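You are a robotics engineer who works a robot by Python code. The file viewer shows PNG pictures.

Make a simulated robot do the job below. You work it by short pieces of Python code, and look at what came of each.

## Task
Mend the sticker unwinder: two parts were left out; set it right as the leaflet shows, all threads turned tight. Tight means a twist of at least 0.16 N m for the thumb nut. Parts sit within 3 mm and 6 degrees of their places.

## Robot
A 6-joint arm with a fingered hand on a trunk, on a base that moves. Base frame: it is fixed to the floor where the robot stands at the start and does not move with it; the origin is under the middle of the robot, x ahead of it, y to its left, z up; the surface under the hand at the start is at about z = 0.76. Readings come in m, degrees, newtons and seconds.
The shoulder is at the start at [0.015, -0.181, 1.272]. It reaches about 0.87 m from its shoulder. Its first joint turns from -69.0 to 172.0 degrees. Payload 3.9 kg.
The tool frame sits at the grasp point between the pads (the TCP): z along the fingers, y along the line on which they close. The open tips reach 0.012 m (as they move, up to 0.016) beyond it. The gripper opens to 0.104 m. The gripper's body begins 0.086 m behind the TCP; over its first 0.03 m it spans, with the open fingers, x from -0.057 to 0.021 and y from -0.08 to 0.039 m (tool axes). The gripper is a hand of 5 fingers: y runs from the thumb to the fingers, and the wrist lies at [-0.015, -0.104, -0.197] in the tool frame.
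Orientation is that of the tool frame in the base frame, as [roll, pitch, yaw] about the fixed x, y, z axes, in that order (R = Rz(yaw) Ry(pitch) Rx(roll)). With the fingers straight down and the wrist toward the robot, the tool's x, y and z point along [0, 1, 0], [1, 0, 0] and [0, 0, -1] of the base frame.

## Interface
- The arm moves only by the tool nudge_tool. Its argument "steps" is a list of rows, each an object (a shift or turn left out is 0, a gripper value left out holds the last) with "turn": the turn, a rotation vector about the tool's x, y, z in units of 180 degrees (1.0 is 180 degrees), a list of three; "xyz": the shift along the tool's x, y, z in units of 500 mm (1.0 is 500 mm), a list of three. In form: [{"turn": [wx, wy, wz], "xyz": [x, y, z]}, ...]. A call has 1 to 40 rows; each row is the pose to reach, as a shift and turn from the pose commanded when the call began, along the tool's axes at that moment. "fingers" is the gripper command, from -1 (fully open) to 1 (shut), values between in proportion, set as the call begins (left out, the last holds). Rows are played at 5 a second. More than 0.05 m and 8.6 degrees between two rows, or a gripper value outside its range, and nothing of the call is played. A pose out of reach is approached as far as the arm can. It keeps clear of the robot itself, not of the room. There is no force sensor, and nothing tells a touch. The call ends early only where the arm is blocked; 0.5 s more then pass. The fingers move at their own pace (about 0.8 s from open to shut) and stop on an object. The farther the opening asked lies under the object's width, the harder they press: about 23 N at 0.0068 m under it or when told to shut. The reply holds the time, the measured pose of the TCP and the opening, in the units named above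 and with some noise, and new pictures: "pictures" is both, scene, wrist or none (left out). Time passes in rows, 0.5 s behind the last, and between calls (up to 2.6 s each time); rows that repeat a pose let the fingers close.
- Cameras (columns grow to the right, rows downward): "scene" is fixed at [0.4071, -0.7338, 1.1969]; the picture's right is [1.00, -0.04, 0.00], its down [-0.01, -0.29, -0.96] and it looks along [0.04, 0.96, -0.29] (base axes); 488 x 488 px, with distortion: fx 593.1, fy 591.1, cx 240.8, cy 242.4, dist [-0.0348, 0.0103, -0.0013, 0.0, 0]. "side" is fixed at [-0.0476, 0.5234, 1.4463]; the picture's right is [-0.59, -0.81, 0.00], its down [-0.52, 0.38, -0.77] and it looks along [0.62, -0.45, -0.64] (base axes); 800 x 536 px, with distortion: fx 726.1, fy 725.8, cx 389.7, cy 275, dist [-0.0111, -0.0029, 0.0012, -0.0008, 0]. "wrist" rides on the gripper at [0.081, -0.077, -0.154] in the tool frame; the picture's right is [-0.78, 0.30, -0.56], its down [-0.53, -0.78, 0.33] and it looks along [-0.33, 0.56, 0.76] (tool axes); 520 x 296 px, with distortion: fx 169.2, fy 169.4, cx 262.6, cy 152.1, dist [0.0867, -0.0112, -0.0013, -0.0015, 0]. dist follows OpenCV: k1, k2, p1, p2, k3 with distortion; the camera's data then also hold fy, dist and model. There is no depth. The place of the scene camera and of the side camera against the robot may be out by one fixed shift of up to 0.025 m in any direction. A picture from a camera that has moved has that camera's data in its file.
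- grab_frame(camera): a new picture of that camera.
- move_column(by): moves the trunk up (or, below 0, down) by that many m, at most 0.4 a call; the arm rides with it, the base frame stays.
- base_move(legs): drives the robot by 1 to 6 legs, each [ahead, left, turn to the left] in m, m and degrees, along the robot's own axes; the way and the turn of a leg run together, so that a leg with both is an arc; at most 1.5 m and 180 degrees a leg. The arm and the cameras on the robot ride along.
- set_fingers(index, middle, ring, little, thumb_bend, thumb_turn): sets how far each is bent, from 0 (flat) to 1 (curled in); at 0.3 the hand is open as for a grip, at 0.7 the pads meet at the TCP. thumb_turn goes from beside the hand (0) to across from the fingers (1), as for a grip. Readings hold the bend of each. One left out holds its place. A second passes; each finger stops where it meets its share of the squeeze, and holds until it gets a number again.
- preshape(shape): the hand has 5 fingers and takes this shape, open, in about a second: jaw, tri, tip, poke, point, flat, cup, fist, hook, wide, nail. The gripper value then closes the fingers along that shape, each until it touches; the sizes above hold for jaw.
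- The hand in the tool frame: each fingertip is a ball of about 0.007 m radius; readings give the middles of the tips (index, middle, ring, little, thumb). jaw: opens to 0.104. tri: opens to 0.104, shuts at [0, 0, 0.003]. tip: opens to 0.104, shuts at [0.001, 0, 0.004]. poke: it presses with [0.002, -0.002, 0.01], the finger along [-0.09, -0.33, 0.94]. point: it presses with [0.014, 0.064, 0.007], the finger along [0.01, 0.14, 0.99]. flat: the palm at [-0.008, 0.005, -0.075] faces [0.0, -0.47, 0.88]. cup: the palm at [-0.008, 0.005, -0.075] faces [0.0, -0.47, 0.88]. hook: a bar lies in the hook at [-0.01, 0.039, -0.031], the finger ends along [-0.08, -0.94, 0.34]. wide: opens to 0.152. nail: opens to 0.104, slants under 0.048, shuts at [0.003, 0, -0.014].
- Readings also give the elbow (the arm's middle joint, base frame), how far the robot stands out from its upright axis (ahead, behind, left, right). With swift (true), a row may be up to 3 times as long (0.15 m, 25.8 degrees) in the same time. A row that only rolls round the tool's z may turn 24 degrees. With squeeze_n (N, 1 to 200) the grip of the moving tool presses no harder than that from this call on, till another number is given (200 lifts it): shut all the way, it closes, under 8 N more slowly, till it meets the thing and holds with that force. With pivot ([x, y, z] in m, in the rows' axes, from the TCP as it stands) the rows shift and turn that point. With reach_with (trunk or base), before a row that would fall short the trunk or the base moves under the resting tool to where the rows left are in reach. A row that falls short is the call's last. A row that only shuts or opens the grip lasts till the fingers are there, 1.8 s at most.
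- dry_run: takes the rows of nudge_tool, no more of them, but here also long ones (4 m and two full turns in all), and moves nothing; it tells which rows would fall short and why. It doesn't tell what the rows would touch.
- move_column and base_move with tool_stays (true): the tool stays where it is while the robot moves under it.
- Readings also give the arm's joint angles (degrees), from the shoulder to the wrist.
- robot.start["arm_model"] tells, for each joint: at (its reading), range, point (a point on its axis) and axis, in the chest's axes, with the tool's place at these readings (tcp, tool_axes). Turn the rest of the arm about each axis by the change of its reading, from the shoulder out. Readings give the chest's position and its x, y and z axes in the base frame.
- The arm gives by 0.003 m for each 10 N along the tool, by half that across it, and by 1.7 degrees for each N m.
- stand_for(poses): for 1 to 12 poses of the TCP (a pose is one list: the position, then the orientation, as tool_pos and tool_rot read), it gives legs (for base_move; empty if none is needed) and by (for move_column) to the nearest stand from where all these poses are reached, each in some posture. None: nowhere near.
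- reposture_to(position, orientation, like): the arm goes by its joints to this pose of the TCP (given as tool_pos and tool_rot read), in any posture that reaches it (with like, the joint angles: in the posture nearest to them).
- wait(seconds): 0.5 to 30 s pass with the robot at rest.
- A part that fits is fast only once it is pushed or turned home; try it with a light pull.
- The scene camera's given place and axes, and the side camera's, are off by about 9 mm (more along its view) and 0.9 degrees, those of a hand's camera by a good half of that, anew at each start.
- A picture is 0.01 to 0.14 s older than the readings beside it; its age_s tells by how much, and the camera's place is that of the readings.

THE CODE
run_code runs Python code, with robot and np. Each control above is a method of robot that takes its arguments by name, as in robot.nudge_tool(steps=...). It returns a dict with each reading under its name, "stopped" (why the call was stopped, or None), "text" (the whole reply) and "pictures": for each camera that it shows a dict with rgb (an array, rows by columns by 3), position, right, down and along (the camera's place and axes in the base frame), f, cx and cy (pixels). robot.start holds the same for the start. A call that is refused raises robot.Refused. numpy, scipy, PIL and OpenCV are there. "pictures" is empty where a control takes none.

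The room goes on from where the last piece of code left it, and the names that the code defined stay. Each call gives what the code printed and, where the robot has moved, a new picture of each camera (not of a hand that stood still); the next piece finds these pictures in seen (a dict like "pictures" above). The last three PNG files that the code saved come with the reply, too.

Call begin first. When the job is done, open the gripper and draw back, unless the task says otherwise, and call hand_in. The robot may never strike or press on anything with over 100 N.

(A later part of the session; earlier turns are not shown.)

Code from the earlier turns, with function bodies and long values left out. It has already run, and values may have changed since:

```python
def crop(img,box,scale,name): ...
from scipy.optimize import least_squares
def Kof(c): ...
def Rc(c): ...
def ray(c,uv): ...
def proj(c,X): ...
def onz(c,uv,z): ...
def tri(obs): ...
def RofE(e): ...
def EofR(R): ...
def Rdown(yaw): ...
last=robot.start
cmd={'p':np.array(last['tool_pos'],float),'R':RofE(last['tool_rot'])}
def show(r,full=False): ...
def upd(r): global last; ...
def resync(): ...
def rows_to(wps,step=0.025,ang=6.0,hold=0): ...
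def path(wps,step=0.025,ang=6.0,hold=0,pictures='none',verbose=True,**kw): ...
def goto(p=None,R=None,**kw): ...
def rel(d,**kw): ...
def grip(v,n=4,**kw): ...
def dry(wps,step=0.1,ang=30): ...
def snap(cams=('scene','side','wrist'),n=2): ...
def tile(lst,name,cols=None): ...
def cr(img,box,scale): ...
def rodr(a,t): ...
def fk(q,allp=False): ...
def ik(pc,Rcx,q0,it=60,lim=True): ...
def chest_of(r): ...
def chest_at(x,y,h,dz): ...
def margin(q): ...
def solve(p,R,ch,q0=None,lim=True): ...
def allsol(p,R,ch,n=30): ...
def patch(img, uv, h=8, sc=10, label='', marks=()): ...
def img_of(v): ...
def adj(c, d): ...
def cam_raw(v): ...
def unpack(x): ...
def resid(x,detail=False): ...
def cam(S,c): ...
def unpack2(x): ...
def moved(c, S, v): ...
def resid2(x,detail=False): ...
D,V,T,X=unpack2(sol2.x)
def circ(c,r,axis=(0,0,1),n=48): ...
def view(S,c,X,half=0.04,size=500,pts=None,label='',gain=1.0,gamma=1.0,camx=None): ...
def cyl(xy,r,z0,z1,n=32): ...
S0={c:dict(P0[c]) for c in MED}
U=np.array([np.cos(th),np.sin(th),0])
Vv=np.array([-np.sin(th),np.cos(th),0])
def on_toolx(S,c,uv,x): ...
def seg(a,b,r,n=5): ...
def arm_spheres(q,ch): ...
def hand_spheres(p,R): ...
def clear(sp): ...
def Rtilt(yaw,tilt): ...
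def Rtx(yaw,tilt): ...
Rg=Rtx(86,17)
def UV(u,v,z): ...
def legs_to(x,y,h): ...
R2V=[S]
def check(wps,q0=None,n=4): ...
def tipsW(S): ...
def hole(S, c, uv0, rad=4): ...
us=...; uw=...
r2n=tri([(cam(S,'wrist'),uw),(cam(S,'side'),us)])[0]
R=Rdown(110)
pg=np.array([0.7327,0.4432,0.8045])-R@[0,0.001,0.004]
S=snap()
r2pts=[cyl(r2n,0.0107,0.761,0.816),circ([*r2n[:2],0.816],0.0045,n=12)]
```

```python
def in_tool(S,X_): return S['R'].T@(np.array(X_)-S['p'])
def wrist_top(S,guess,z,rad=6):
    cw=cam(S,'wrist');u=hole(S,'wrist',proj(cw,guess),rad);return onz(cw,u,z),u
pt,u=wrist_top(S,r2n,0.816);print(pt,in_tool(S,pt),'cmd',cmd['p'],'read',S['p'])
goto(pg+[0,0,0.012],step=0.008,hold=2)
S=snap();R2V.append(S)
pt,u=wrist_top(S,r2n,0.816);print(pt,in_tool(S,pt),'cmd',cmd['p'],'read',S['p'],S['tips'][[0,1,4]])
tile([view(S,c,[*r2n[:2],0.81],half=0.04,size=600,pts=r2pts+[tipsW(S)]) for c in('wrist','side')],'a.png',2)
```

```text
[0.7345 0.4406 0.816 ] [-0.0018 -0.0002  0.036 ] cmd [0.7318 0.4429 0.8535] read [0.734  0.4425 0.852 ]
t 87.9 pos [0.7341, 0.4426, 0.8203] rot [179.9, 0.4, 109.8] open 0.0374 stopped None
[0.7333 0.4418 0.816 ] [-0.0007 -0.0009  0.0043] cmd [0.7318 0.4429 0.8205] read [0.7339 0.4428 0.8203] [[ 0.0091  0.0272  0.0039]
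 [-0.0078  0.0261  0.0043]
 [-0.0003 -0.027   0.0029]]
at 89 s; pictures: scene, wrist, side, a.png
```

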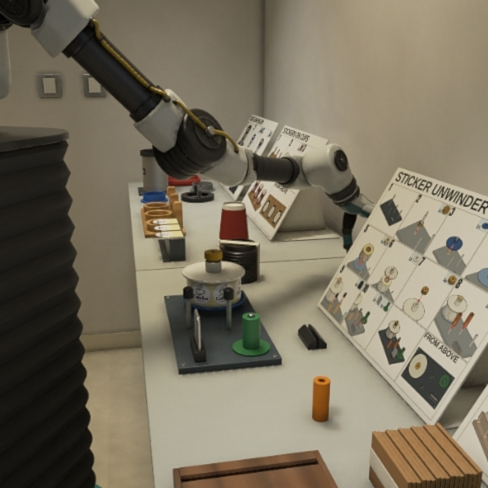

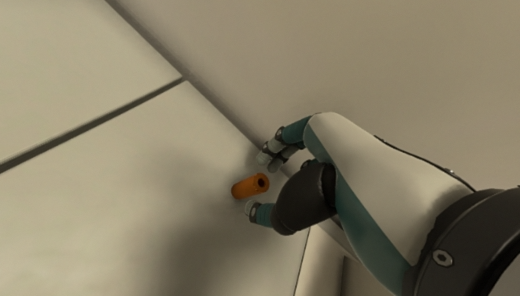

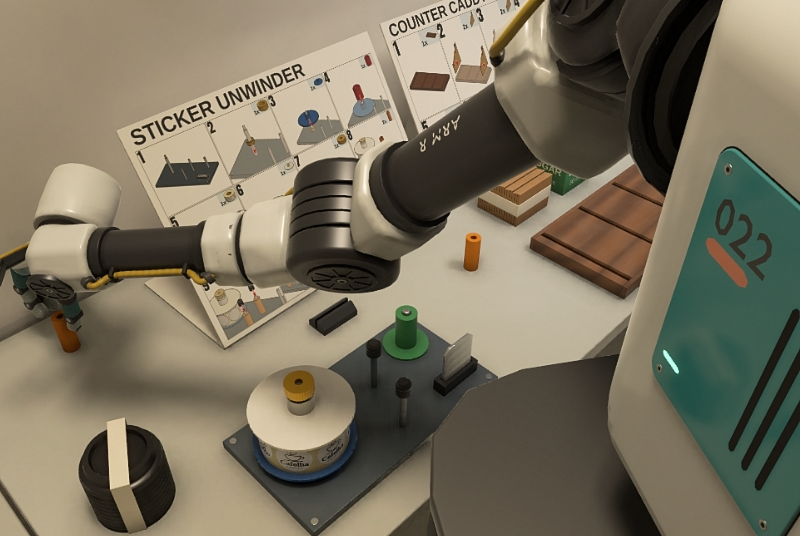

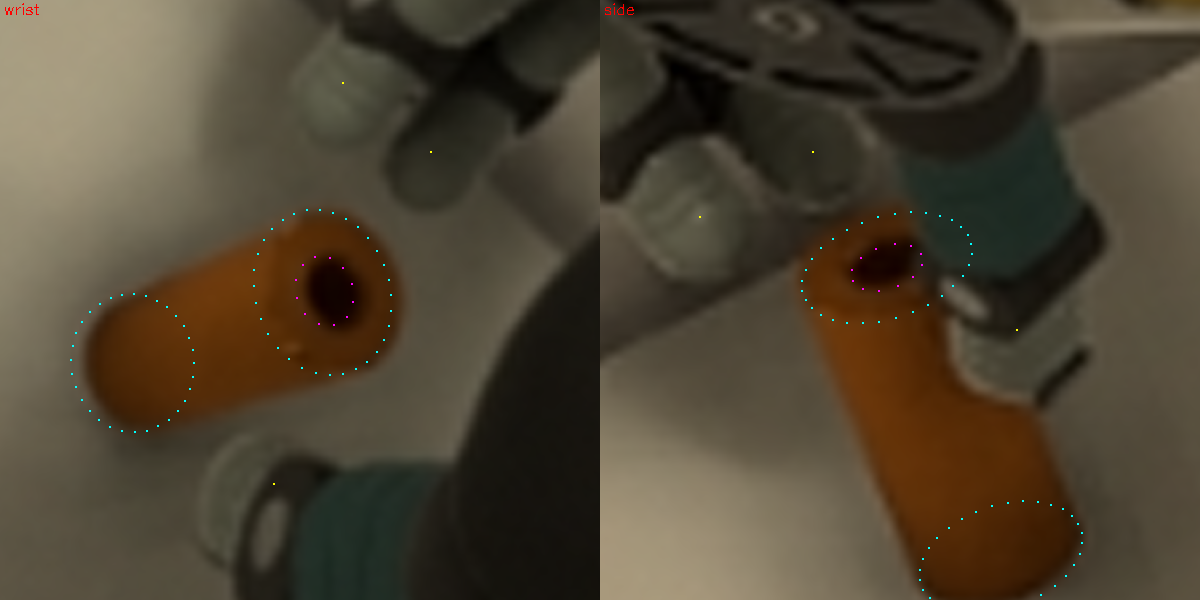

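```python
goto(cmd['p']+cmd['R']@[-0.0005,-0.0017,0.012],step=0.005,hold=1)
r=grip(1.0,n=8,squeeze_n=7);show(r,True)
r=grip(1.0,n=3,squeeze_n=12);show(r,True)
S=snap();R2V.append(S)
tile([view(S,c,[*r2n[:2],0.80],half=0.045,size=600,pts=r2pts+[tipsW(S)],gamma=0.7) for c in('wrist','side')],'a.png',2)
```

```text
t 89.9 pos [0.7318, 0.4423, 0.8078] rot [179.9, 0.3, 109.7] open 0.0374 stopped None
t 92.7 pos [0.7319, 0.442, 0.8078] rot [179.9, 0.3, 109.7] open 0.0132 stopped None
t 92.7 pos [0.7319, 0.442, 0.8078] rot [179.9, 0.3, 109.7] open 0.0132 stopped None
  tips [[0.0084, 0.0127, 0.0039], [-0.0091, 0.013, 0.0041], [-0.0244, -0.0067, -0.0661], [-0.0368, -0.0062, -0.0704], [-0.0001, -0.0177, 0.0028]] 
  bend [0.66, 0.66, 1.0, 1.0, 0.64, 1.0] joints [25.3, 31.7, 0.0, 46.6, 8.2, -44.4, 34.4] elbow [0.3682, 0.2444, 1.0794]
t 93.4 pos [0.7319, 0.4422, 0.8078] rot [179.9, 0.3, 109.7] open 0.0132 stopped None
t 93.4 pos [0.7319, 0.4422, 0.8078] rot [179.9, 0.3, 109.7] open 0.0132 stopped None
  tips [[0.0094, 0.0116, 0.0035], [-0.0091, 0.013, 0.0041], [-0.025, -0.0039, -0.0647], [-0.0368, -0.0062, -0.0704], [0.0005, -0.0158, 0.0031]] 
  bend [0.66, 0.65, 1.0, 1.0, 0.64, 1.0] joints [25.3, 31.7, 0.0, 46.6, 8.2, -44.4, 34.4] elbow [0.3682, 0.2444, 1.0794]
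at 94 s; pictures: scene, wrist, side, a.png
```

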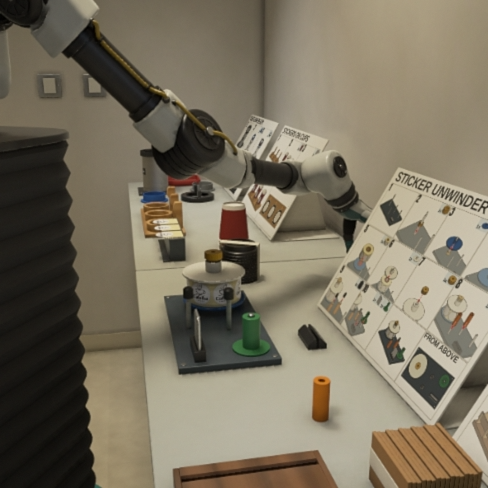

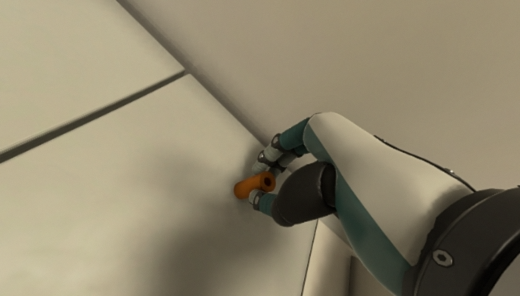

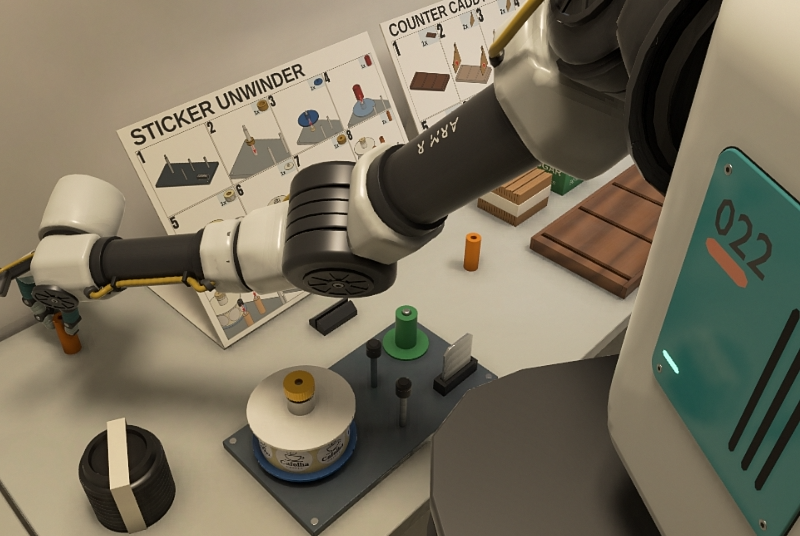

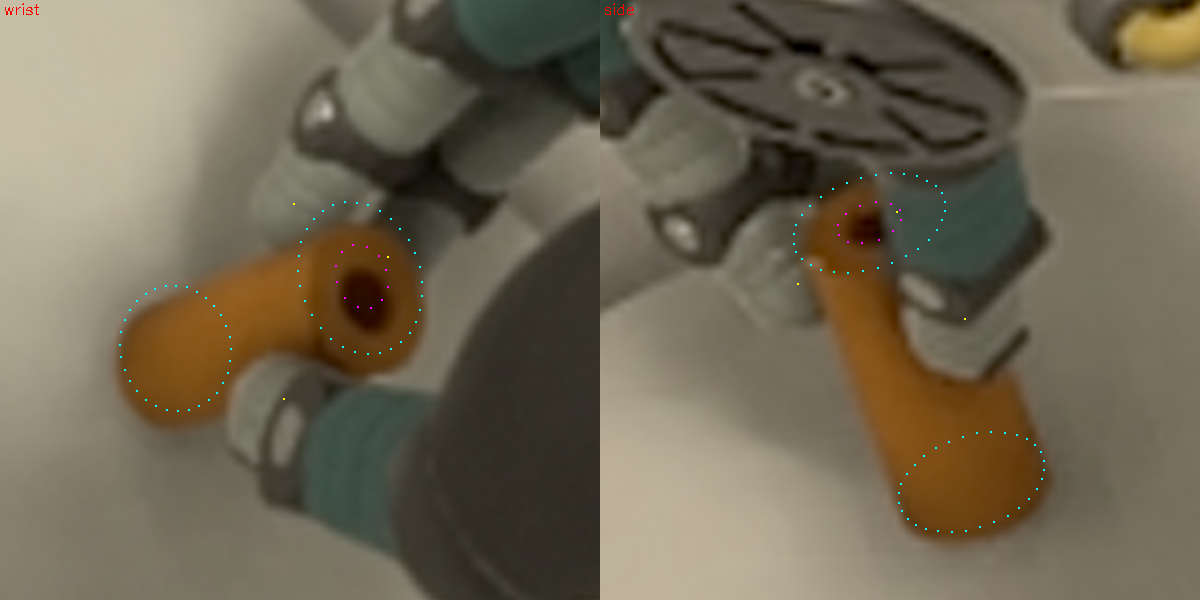

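```python
rel([0,0,0.03],step=0.008,hold=1)
S=snap();R2V.append(S)
w=[(cmd['p']+[0,0,0.06],cmd['R']),(np.array([0.63,0.39,0.95]),Rdown(105))]
check(w)
path(w,step=0.015,hold=2)
S=snap();R2V.append(S);show(last,True)
tile([view(S,c,S['p']-[0,0,0.015],half=0.05,size=520,pts=[tipsW(S),cyl(S['p'],0.0105,S['p'][2]-0.047,S['p'][2]+0.008)],gamma=0.7) for c in('wrist','side','scene')],'a.png',3)
```

```text
t 95.6 pos [0.7322, 0.4425, 0.8377] rot [180.0, 0.4, 109.8] open 0.0132 stopped None
[0.73  0.442 0.899] True 55 [ 20  39   0  67  15 -60  36] {'leaf': 0.076, 'wall': 0.04, 'lids': 0.144, 'unw': 0.097, 'table': 0.081}
[0.63 0.39 0.95] True 38 [-10  56   0 106  20 -74  69] {'leaf': 0.062, 'wall': 0.067, 'lids': 0.125, 'unw': 0.122, 'table': 0.138}
every row is in reach
t 99.9 pos [0.6303, 0.3903, 0.949] rot [-179.8, 0.1, 104.9] open 0.0125 stopped None
t 100.9 pos [0.6303, 0.3903, 0.949] rot [-179.8, 0.1, 104.9] open 0.0125 stopped None
  tips [[0.0094, 0.0116, 0.0035], [-0.0091, 0.013, 0.0041], [-0.025, -0.0039, -0.0647], [-0.0368, -0.0062, -0.0704], [-0.001, -0.0159, 0.0023]] 
  bend [0.66, 0.66, 1.0, 1.0, 0.64, 1.0] joints [-9.3, 55.3, 0.0, 106.8, 20.0, -75.1, 68.5] elbow [0.3993, 0.067, 1.1303]
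at 101 s; pictures: scene, wrist, side, a.png
```

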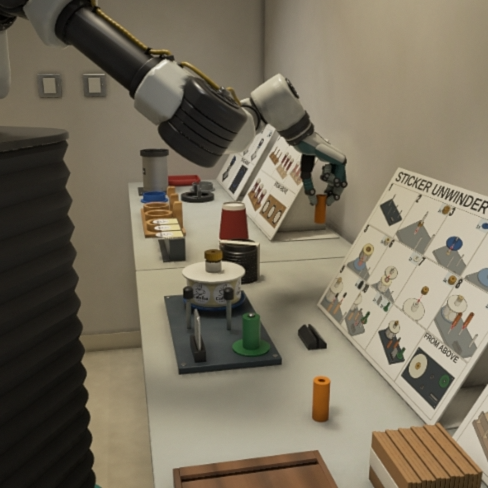

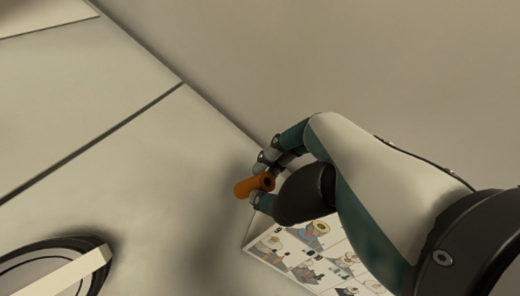

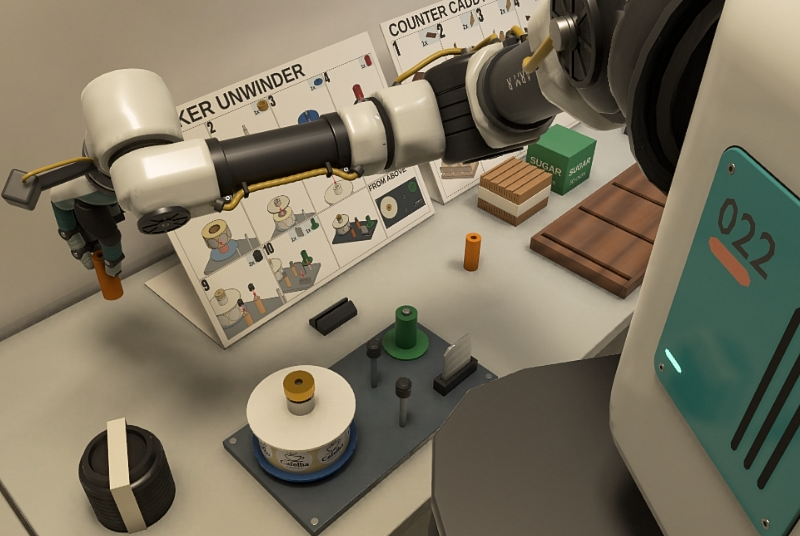

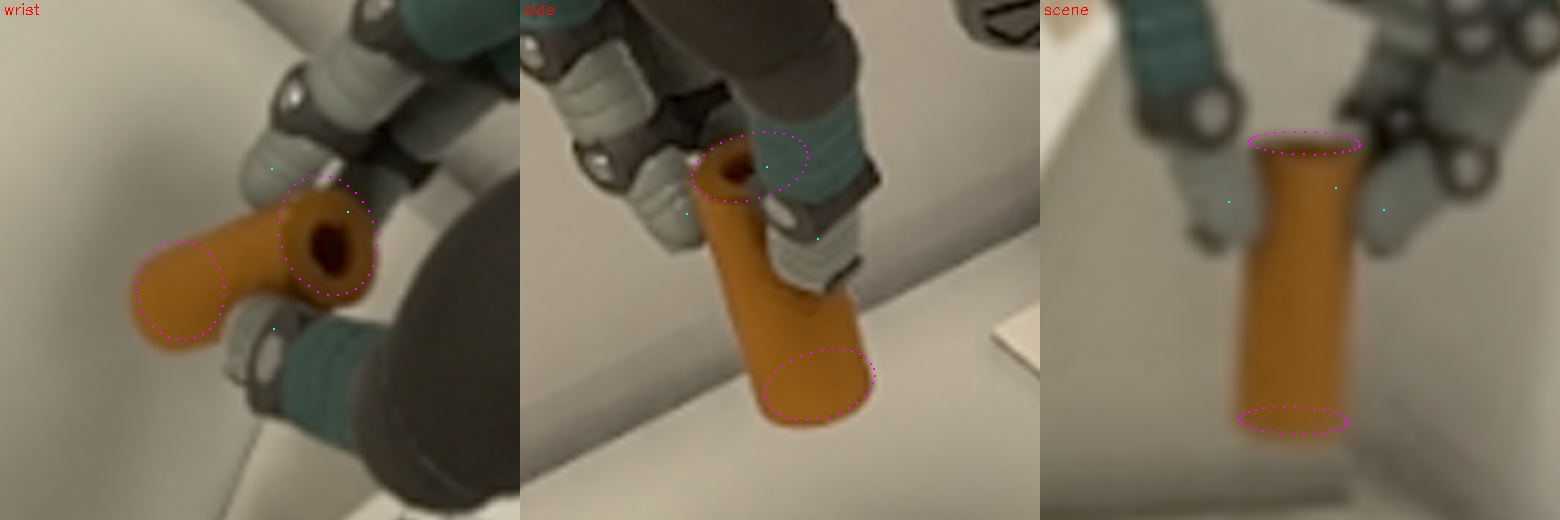

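```python
L=legs_to(-0.15,0.05,50);print(L)
r=upd(robot.base_move(legs=L));show(r,True);print(r['robot x, y, heading'],r['trunk travel left (down, up)']);resync()
```

```text
[[-0.23543009819658506, 0.03480228244162047, 0.0], [0.0, 0.0, -15.5]]
t 103.5 pos [0.5119, 0.0081, 0.9494] rot [179.8, -0.1, 89.3] open 0.0124 stopped None
  tips [[0.0077, 0.0141, 0.0041], [-0.0091, 0.013, 0.0041], [-0.025, -0.0039, -0.0647], [-0.0368, -0.0062, -0.0704], [0.0006, -0.0155, 0.0035]] 
  bend [0.65, 0.66, 1.0, 1.0, 0.64, 1.0] joints [-10.0, 55.6, 0.0, 107.1, 19.8, -74.5, 69.2] elbow [0.2029, -0.2389, 1.1328]
[-0.149, 0.046, 49.4] [-0.424, 0.033]
at 105 s; pictures: scene, wrist, side
```

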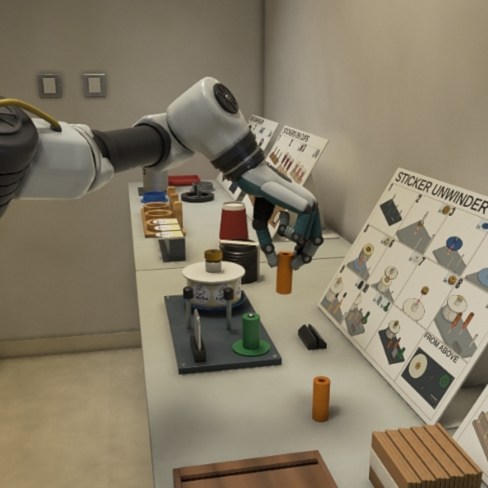

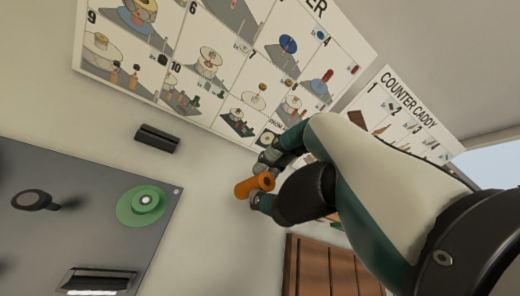

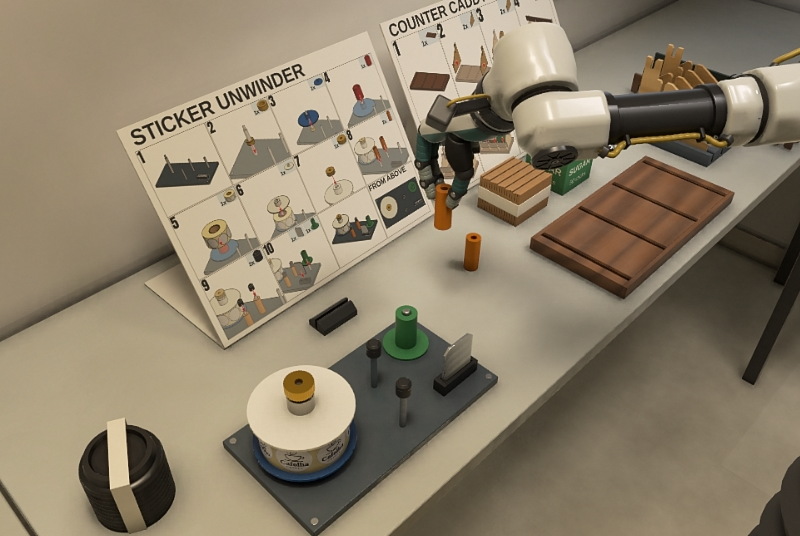

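```python
S=snap();HV=[S]
ch=chest_of(last)
for u,v,z,yaw in ((0.42,-0.19,0.81,100),(0.42,-0.19,0.88,100),(0.58,-0.06,0.81,105),(0.58,-0.06,0.93,105),(0.53,-0.165,0.81,100),(0.53,-0.165,0.88,100),(0.37,-0.07,0.775,115),(0.37,-0.07,0.88,115),(0.45,-0.07,0.775,115),(0.45,-0.07,0.88,115),(0.58,0.17,0.81,115),(0.58,0.17,0.775,115)):
    q,ok=solve(UV(u,v,z),Rdown(yaw),ch,[-10,40,0,100,10,-60,50]);print((u,v,z,yaw),ok,np.round(q),round(margin(q)),{k:round(float(v),3) for k,v in clear(np.vstack([arm_spheres(q,ch),hand_spheres(UV(u,v,z),Rdown(yaw))])).items()})
```

```text
(0.42, -0.19, 0.81, 100) True [-48.  63.   0.  94.  -1. -30.  95.] 18 {'leaf': 0.2, 'wall': 0.407, 'lids': 0.453, 'unw': 0.281, 'table': 0.037}
(0.42, -0.19, 0.88, 100) False [-54.  72.   0. 106.  11. -32.  93.] 12 {'leaf': 0.229, 'wall': 0.407, 'lids': 0.475, 'unw': 0.314, 'table': 0.107}
(0.58, -0.06, 0.81, 105) True [ 12.  36.   0.  64.  19. -46.  27.] 59 {'leaf': 0.051, 'wall': 0.246, 'lids': 0.303, 'unw': 0.163, 'table': 0.037}
(0.58, -0.06, 0.93, 105) True [  6.  48.   0.  86.  27. -62.  36.] 53 {'leaf': 0.11, 'wall': 0.246, 'lids': 0.362, 'unw': 0.245, 'table': 0.157}
(0.53, -0.165, 0.81, 100) True [-13.  50.   0.  77.  25. -39.  46.] 53 {'leaf': 0.098, 'wall': 0.297, 'lids': 0.4, 'unw': 0.242, 'table': 0.037}
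(0.53, -0.165, 0.88, 100) True [-27.  67.   0.  90.  29. -39.  64.] 39 {'leaf': 0.133, 'wall': 0.297, 'lids': 0.425, 'unw': 0.279, 'table': 0.107}
(0.37, -0.07, 0.775, 115) True [-31.  36.   0. 101.   3. -40.  50.] 35 {'leaf': 0.233, 'wall': 0.456, 'lids': 0.374, 'unw': 0.198, 'table': 0.002}
(0.37, -0.07, 0.88, 115) False [-50.  69.   0. 119.   1. -42.  87.] 16 {'leaf': 0.269, 'wall': 0.456, 'lids': 0.38, 'unw': 0.208, 'table': 0.107}
(0.45, -0.07, 0.775, 115) True [-17.  38.   0.  89.  16. -40.  37.] 49 {'leaf': 0.156, 'wall': 0.376, 'lids': 0.354, 'unw': 0.18, 'table': 0.002}
(0.45, -0.07, 0.88, 115) True [-32.  63.   0. 108.  19. -43.  63.] 34 {'leaf': 0.199, 'wall': 0.376, 'lids': 0.364, 'unw': 0.207, 'table': 0.107}
(0.58, 0.17, 0.81, 115) True [ 37.  13.   0.  41.  -3. -43.  21.] 36 {'leaf': 0.044, 'wall': 0.246, 'lids': 0.127, 'unw': 0.041, 'table': 0.037}
(0.58, 0.17, 0.775, 115) True [ 44.  12.   0.  22.  -5. -31.  23.] 20 {'leaf': 0.027, 'wall': 0.246, 'lids': 0.103, 'unw': 0.024, 'table': 0.002}
at 106 s; pictures: scene, wrist, side
```

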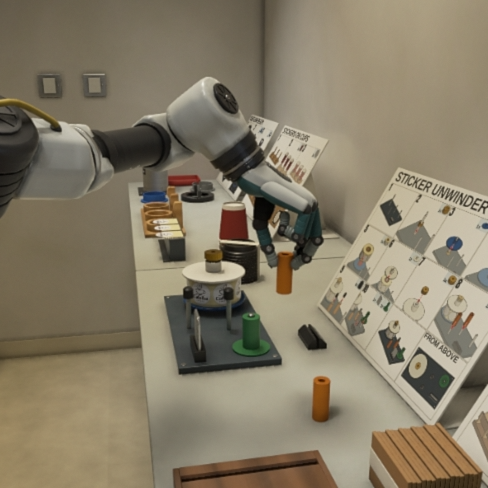

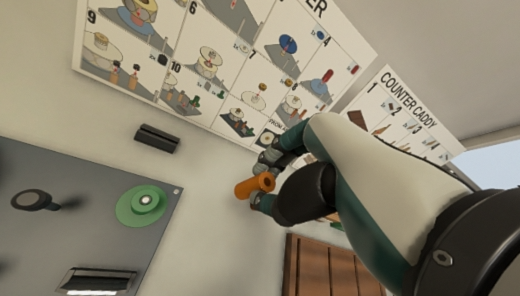

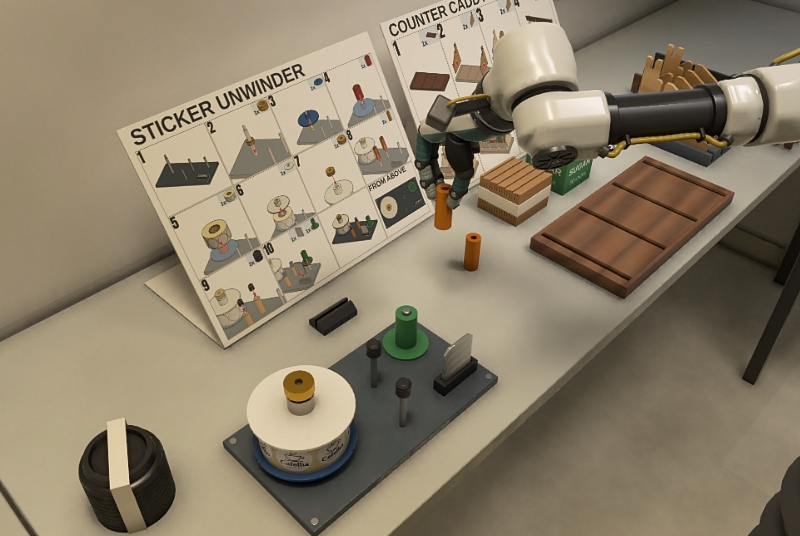

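```python
from scipy.ndimage import map_coordinates
def lin(S,c):
    if 'lin' not in S[c]:
        f=S[c]['f32'] if 'f32' in S[c] else S[c]['rgb'].astype(np.float32)
        S[c]['lin']=(f/255.)
    return S[c]['lin']
def axis_of(t): a=np.array([t[0],t[1],1.]);return a/np.linalg.norm(a)
def outline(cm,b,a,r,L,hs,bottom=True,top=False,nb=11):
    # points on the silhouette of a cylinder (base centre b, axis a) and points 0.3 mm outward of them
    e=cm['position']-b;e=e-a*(e@a);d=np.linalg.norm(e);e/=d;s=np.cross(a,e);ph=np.arccos(min(r/d,1))
    Pn=[];Nn=[]
    for sg in(1,-1):
        n=np.cos(ph)*e+sg*np.sin(ph)*s
        for h in hs:Pn.append(b+a*h+r*n);Nn.append(a)
    for on,h,rg in((bottom,0,np.linspace(-ph,ph,nb+2)[1:-1]),(top,L,np.linspace(ph,2*np.pi-ph,nb+2)[1:-1])):
        if on:
            for t in rg:
                n=np.cos(t)*e+np.sin(t)*s;Pn.append(b+a*h+r*n);Nn.append(np.cross(a,n))
    return np.array(Pn),np.array(Nn)
def edges(S,c,cm,Pn,Tn,ctr,w=2.5,minc=0.04):
    uv=proj(cm,Pn);t=proj(cm,Pn+Tn*2e-4)-uv;t/=np.linalg.norm(t,axis=1)[:,None];n=np.c_[-t[:,1],t[:,0]]
    n*=np.sign(((uv-proj(cm,ctr))*n).sum(1))[:,None]
    ss=np.linspace(-w,w,21);img=lin(S,c)
    pr=0
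    for off in(-0.5,0,0.5):
        xy=uv[:,None,:]+ss[None,:,None]*n[:,None,:]+off*t[:,None,:]
        pr=pr+np.stack([map_coordinates(img[...,k],[xy[...,1],xy[...,0]],order=1,mode='nearest') for k in range(3)],-1)/3
    ci=pr[:,:3].mean(1);co=pr[:,-3:].mean(1);dc=ci-co;con=np.linalg.norm(dc,axis=1)
    al=((pr-co[:,None])*dc[:,None]).sum(-1)/(con[:,None]**2+1e-9)
    bad=(al.max(1)>1.35)|(al.min(1)<-0.35)|(con<minc)
    al=np.clip(al,0,1);off=-w+np.trapezoid(al,ss,axis=1)
    return uv+off[:,None]*n,n,np.where(bad,0,np.clip(con/0.15,0,1))
def fitcyl(S,b,r,L,spec,tilt=(0,0),ptilt=0.1,pz=0.003,it=4,verbose=True,pxy=0.01,w=2.5):
    # spec: {cam: dict(hs=..., bottom=, top=)}; a radius bias is fitted for each camera
    cs=list(spec);x=np.r_[b,tilt,np.zeros(len(cs))].astype(float);x0=x.copy();cms={c:cam(S,c) for c in cs}
    for k in range(it):
        M={}
        for j,c in enumerate(cs):
            a=axis_of(x[3:5]);Pn,Tn=outline(cms[c],x[:3],a,r+x[5+j],L,**spec[c])
            ctr=x[:3]+np.clip((Pn-x[:3])@a,0.002,L-0.002)[:,None]*a
            M[c]=edges(S,c,cms[c],Pn,Tn,ctr,w=w+(1 if k==0 else 0))
        def f(x,parts=False):
            o={}
            for j,c in enumerate(cs):
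                Pn,_=outline(cms[c],x[:3],axis_of(x[3:5]),r+x[5+j],L,**spec[c]);e,n,wt=M[c]
                o[c]=((proj(cms[c],Pn)-e)*n).sum(1)*wt/0.2
            if parts:return o
            return np.r_[np.concatenate(list(o.values())),(x[:2]-x0[:2])/pxy,(x[2]-x0[2])/pz,(x[3:5]-x0[3:5])/ptilt,x[5:]/0.0004]
        s_=least_squares(f,x,loss='cauchy',x_scale=np.r_[[1e-3]*3,[1e-2]*2,[1e-3]*len(cs)]);x=s_.x
    o=f(x,True)
    if verbose:print('fit b',x[:3],'tilt deg',np.degrees(x[3:5]).round(2),'dr mm',(x[5:]*1000).round(2),{c:(int((M[c][2]>0).sum()),round(float(np.sqrt(np.mean(o[c]**2))*0.2),2)) for c in cs})
    return x[:3],x[3:5]
def cylax(b,t,r,L,n=32): a=axis_of(t);return np.vstack([circ(b,r,a,n),circ(b+a*L,r,a,n)])
RR,RL=0.0105,0.055
full=dict(hs=np.linspace(0.002,0.053,14),bottom=True,top=True)
b1,t1=fitcyl(S0,[*X['r1'][:2],0.761],RR,RL,{'side':full,'scene':full})
b1b,t1=fitcyl(S,[*X['r1'][:2],0.761],RR,RL,{'side':full,'scene':full})
low=dict(hs=np.linspace(0.002,0.026,10),bottom=True)
bh,th_=fitcyl(S,S['p']-[0,0,0.048],RR,RL,{'side':low,'scene':low});print(in_tool(S,bh))
bh2,th2=fitcyl(S,S['p']-[0,0,0.048],RR,RL,{'side':low,'scene':low,'wrist':dict(hs=np.linspace(0.002,0.018,6),bottom=True)});print(in_tool(S,bh2))
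capspec=dict(hs=np.linspace(0.001,0.013,7),bottom=True)
for k in('capA','capB'):
    fitcyl(S0,[*X[k][:2],0.828],0.0085,0.018,{'side':capspec,'scene':capspec},ptilt=0.002)
    fitcyl(S,[*X[k][:2],0.828],0.0085,0.018,{'side':capspec,'scene':capspec},ptilt=0.002)
tile([view(S,c,S['p']-[0,0,0.02],half=0.045,size=520,pts=[cylax(bh,th_,RR,RL)],gamma=0.7) for c in('wrist','side','scene')],'a.png',3)
```

```text
fit b [ 0.5488 -0.0883  0.761 ] tilt deg [-0.15  0.42] dr mm [0.41 0.13] {'side': (50, 0.07), 'scene': (50, 0.14)}
fit b [ 0.5488 -0.0881  0.7609] tilt deg [-0.2   0.25] dr mm [0.33 0.17] {'side': (50, 0.11), 'scene': (50, 0.09)}
fit b [0.5096 0.0082 0.9024] tilt deg [ 1.05 -0.33] dr mm [0.28 0.14] {'side': (31, 0.2), 'scene': (31, 0.09)}
[-0.0003 -0.0028  0.0467]
fit b [0.5096 0.0082 0.9024] tilt deg [ 1.33 -0.31] dr mm [ 0.27  0.14 -0.85] {'side': (31, 0.2), 'scene': (31, 0.08), 'wrist': (23, 0.7)}
[-0.0003 -0.0029  0.0467]
fit b [0.3699 0.1762 0.829 ] tilt deg [-0.  0.] dr mm [ 0.27 -0.22] {'side': (25, 0.3), 'scene': (25, 0.21)}
fit b [0.3699 0.1763 0.829 ] tilt deg [-0.  0.] dr mm [ 0.13 -0.18] {'side': (25, 0.38), 'scene': (25, 0.19)}
fit b [0.4371 0.1684 0.8289] tilt deg [0. 0.] dr mm [ 0.03 -0.24] {'side': (25, 0.35), 'scene': (25, 0.34)}
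fit b [0.4371 0.1684 0.8289] tilt deg [0. 0.] dr mm [ 0.02 -0.28] {'side': (25, 0.36), 'scene': (25, 0.33)}
at 106 s; pictures: a.png
```

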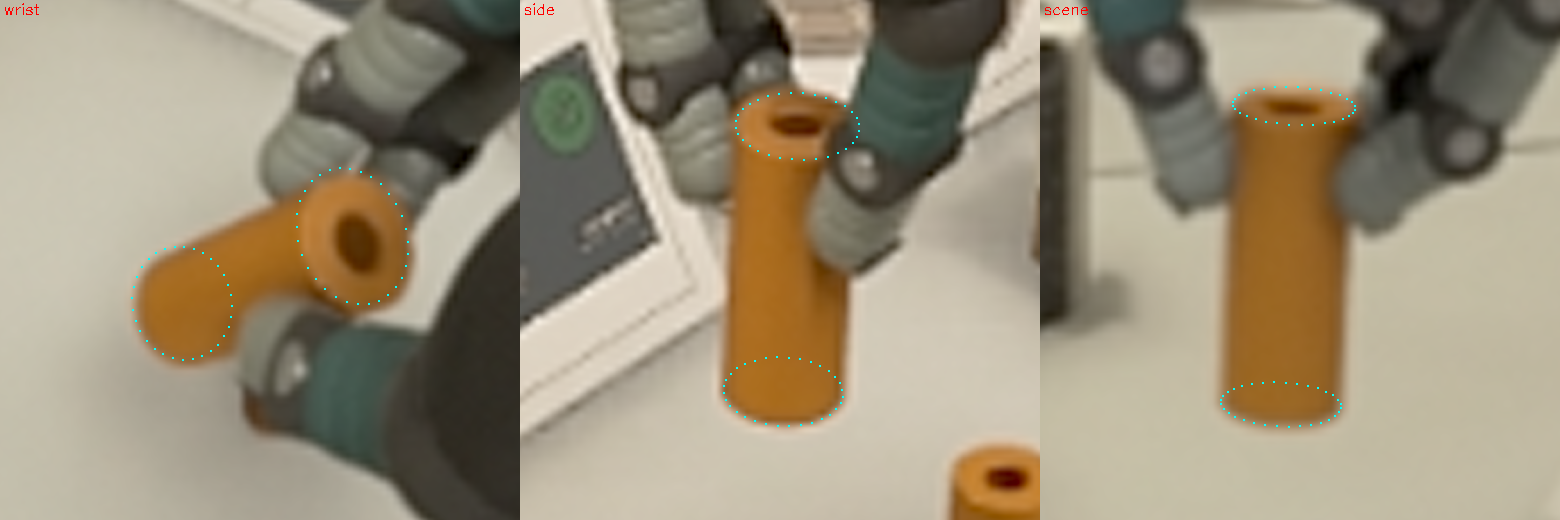

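```python
RR=0.01075
pk2=UV(0.585,-0.05,0.761);print(pk2)
w=[(pk2+[0,0,0.12],Rdown(105)),(pk2+[0,0,0.047+0.008],Rdown(105))];check(w)
path(w,step=0.015,hold=2)
held=np.array([-0.0003,-0.0028,0.0467])
def meas_roller(verbose=True,hs=np.linspace(0.002,0.026,10),bottom=True):
    S=snap();sp=dict(hs=hs,bottom=bottom)
    b,t=fitcyl(S,S['p']+S['R']@held,RR,RL,{'side':sp,'scene':sp},verbose=verbose)
    return S,b,t
S,b,t=meas_roller();print(in_tool(S,b),S['p']-cmd['p'])
tile([view(S,c,b+[0,0,0.025],half=0.045,size=520,pts=[cylax(b,t,RR,RL)],gamma=0.7) for c in('wrist','side','scene')],'a.png',3)
```

```text
[0.5862 0.0339 0.761 ]
[0.586 0.034 0.881] True 45 [ 10  41   0  77  22 -57  31] {'leaf': 0.081, 'wall': 0.241, 'lids': 0.325, 'unw': 0.208, 'table': 0.108}
[0.586 0.034 0.816] True 58 [ 14  35   0  64  18 -47  27] {'leaf': 0.05, 'wall': 0.241, 'lids': 0.295, 'unw': 0.16, 'table': 0.043}
every row is in reach
t 108.9 pos [0.586, 0.0353, 0.8156] rot [-179.9, 0.0, 104.8] open 0.0118 stopped None
fit b [0.585  0.0331 0.7688] tilt deg [-0.59  1.37] dr mm [ 0.18 -0.05] {'side': (30, 0.14), 'scene': (31, 0.1)}
[-0.0019 -0.0011  0.0468] [-0.0005  0.0013 -0.0004]
at 110 s; pictures: scene, wrist, side, a.png
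```

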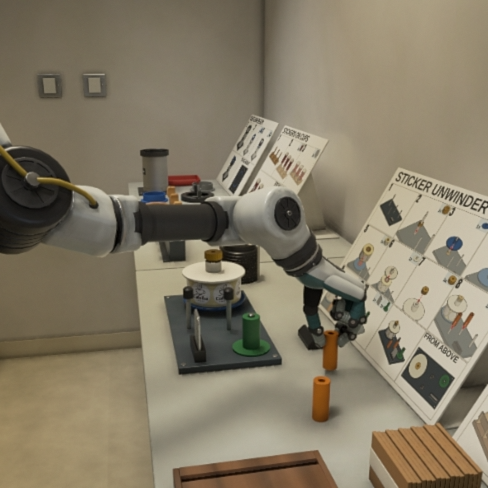

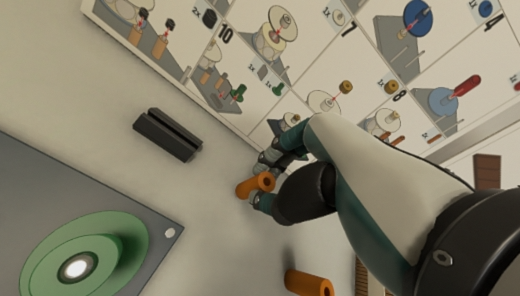

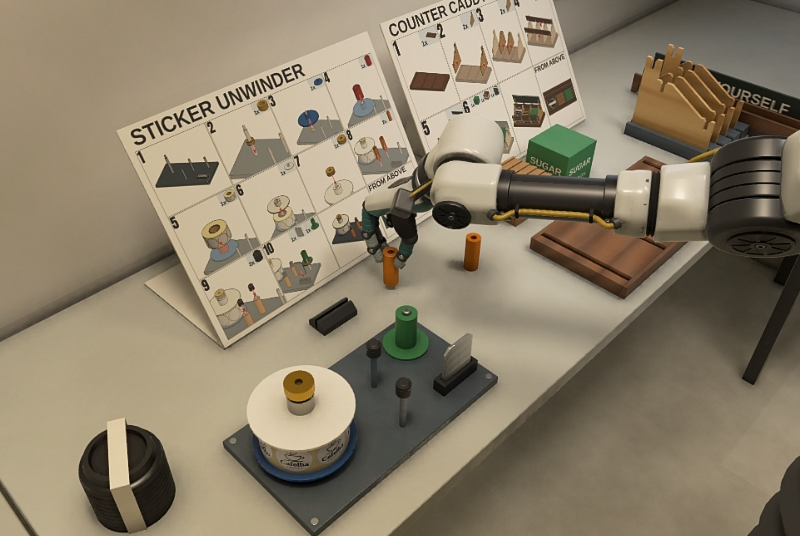

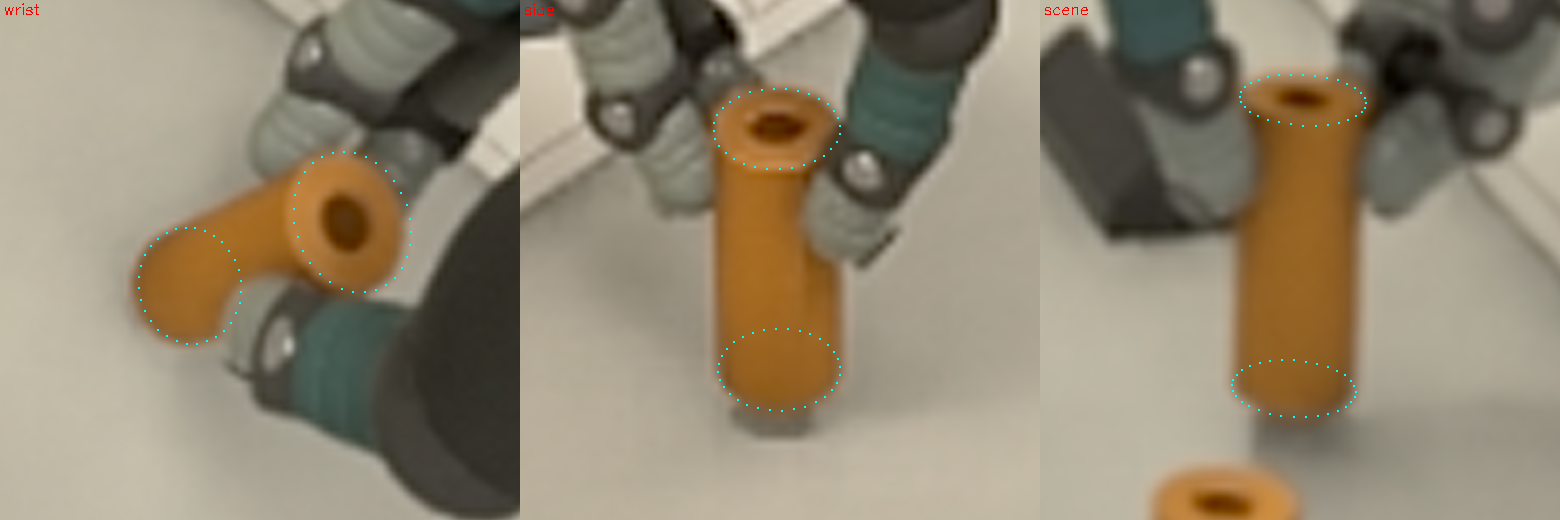

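```python
rel([0,0,-0.0082],step=0.003,hold=2)
S,b,t=meas_roller()
r=grip(0.62,n=5);show(r,True)
r=grip(0.3,n=4)
S=snap();b2,t2=fitcyl(S,[*b[:2],0.761],RR,RL,{'side':low,'scene':low})
rel([0,0,0.05],step=0.012,hold=1)
S=snap();b2,t2=fitcyl(S,[*b[:2],0.761],RR,RL,{'side':full,'scene':full})
tile([view(S,c,b2+[0,0,0.035],half=0.06,size=520,pts=[cylax(b2,t2,RR,RL)],gamma=0.7) for c in('wrist','side','scene')],'a.png',3)
```

```text
t 111.1 pos [0.5853, 0.0351, 0.8092] rot [-179.9, 0.0, 104.7] open 0.0113 stopped None
fit b [0.5856 0.034  0.7604] tilt deg [0.15 0.01] dr mm [ 0.1  -0.07] {'side': (30, 0.09), 'scene': (31, 0.08)}
t 114.0 pos [0.5852, 0.0351, 0.8093] rot [-179.9, 0.0, 104.7] open 0.0182 stopped None
t 114.0 pos [0.5852, 0.0351, 0.8093] rot [-179.9, 0.0, 104.7] open 0.0182 stopped None
  tips [[0.0083, 0.0156, 0.0037], [-0.0083, 0.017, 0.0041], [-0.0257, -0.0076, -0.0548], [-0.0366, -0.0075, -0.0616], [-0.0001, -0.0178, 0.0031]] 
  bend [0.63, 0.62, 0.95, 0.96, 0.63, 1.0] joints [13.8, 34.2, 0.0, 63.0, 17.2, -46.9, 27.4] elbow [0.1964, -0.1109, 1.0622]
t 115.3 pos [0.5852, 0.0352, 0.8092] rot [-179.9, 0.0, 104.7] open 0.0337 stopped None
fit b [0.5864 0.0349 0.7604] tilt deg [-0.45  0.66] dr mm [ 0.12 -0.07] {'side': (31, 0.06), 'scene': (31, 0.08)}
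t 117.8 pos [0.585, 0.0339, 0.8574] rot [-179.9, 0.0, 104.7] open 0.0337 stopped None
fit b [0.5864 0.0349 0.7606] tilt deg [-0.34  0.27] dr mm [ 0.17 -0.04] {'side': (50, 0.11), 'scene': (50, 0.24)}
at 119 s; pictures: scene, wrist, side, a.png
```

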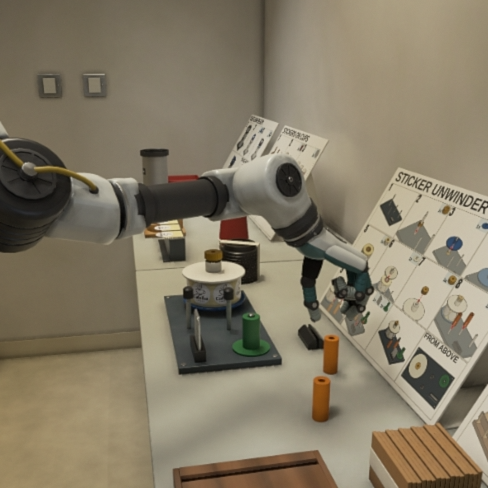

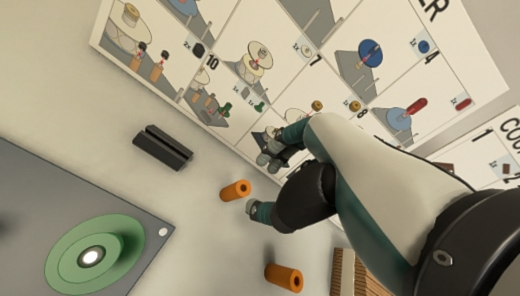

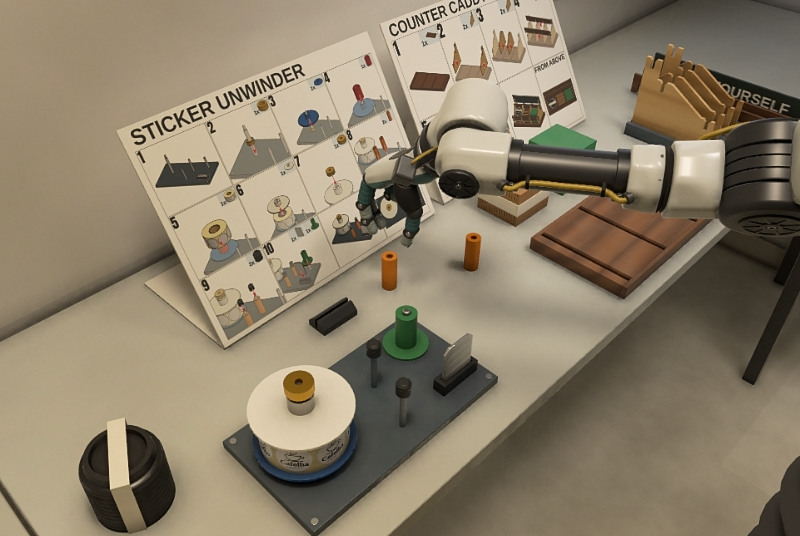

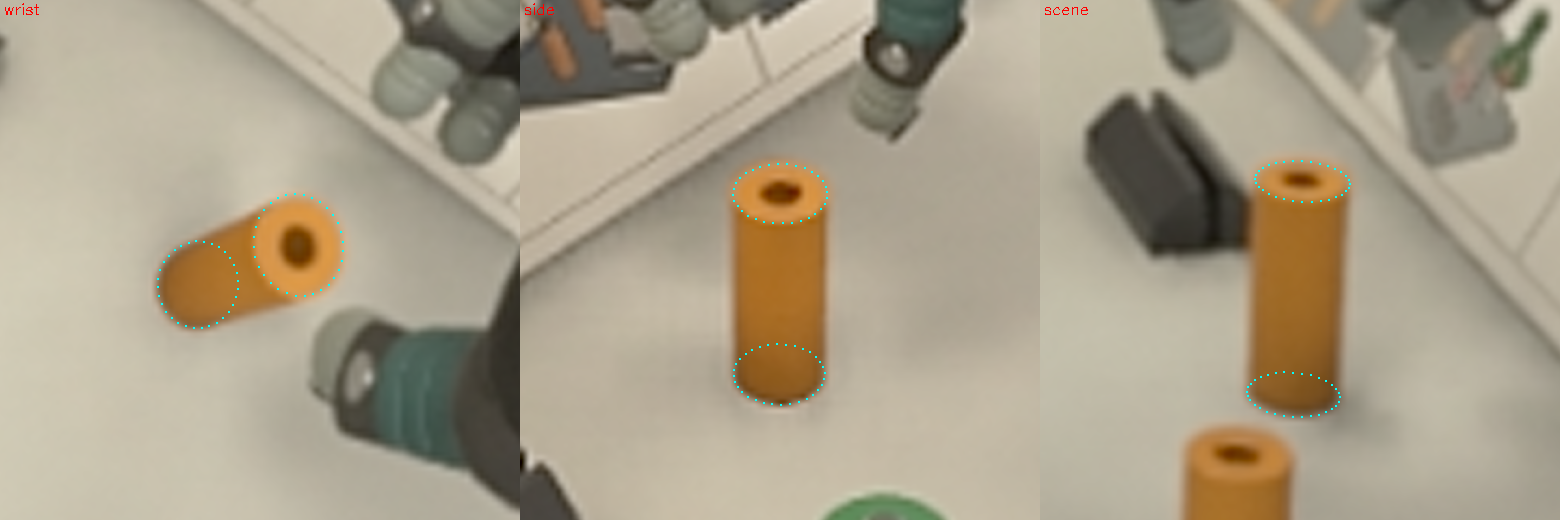

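```python
cA=np.array([0.3699,0.1762,0.829]);cB=np.array([0.4372,0.1683,0.829])
R=Rdown(120)
w=[(cmd['p']+[-0.01,0,0.04],cmd['R']),(cB+[0,0,0.065],R),(cB+[0,0,0.03],R)];check(w)
path(w[:2],step=0.02,hold=1,fingers=0.38)
goto(*w[2],step=0.008,hold=2)
S=snap()
def capview(S,c0,name='a.png',half=0.035,extra=[]):
    tile([view(S,c,c0+[0,0,0.012],half=half,size=520,pts=[cyl(c0,0.0085,c0[2],c0[2]+0.014),tipsW(S)]+extra,gamma=0.6) for c in('wrist','side','scene')],name,3)
capview(S,cB);print(in_tool(S,cB),S['p']-cmd['p'],S['tips'][[0,1,4]])
```

```text
[0.576 0.034 0.898] True 55 [  7  43   0  83  23 -60  35] {'leaf': 0.077, 'wall': 0.244, 'lids': 0.318, 'unw': 0.197, 'table': 0.095}
[0.437 0.168 0.894] True 42 [  6  21   0 102   7 -72  24] {'leaf': 0.122, 'wall': 0.281, 'lids': 0.197, 'unw': 0.053, 'table': 0.121}
[0.437 0.168 0.859] True 42 [  5  19   0  97   5 -66  23] {'leaf': 0.178, 'wall': 0.37, 'lids': 0.187, 'unw': 0.034, 'table': 0.086}
every row is in reach
t 122.3 pos [0.4368, 0.1678, 0.8932] rot [-180.0, 0.0, 120.0] open 0.0312 stopped None
t 123.9 pos [0.4364, 0.1682, 0.8574] rot [-179.9, 0.0, 120.0] open 0.0312 stopped None
[-0.0003  0.0008  0.0285] [-0.0008 -0.0002 -0.0014] [[ 0.0077  0.0228  0.0043]
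 [-0.0094  0.0232  0.0042]
 [ 0.0006 -0.024   0.0031]]
at 125 s; pictures: scene, wrist, side, a.png
```

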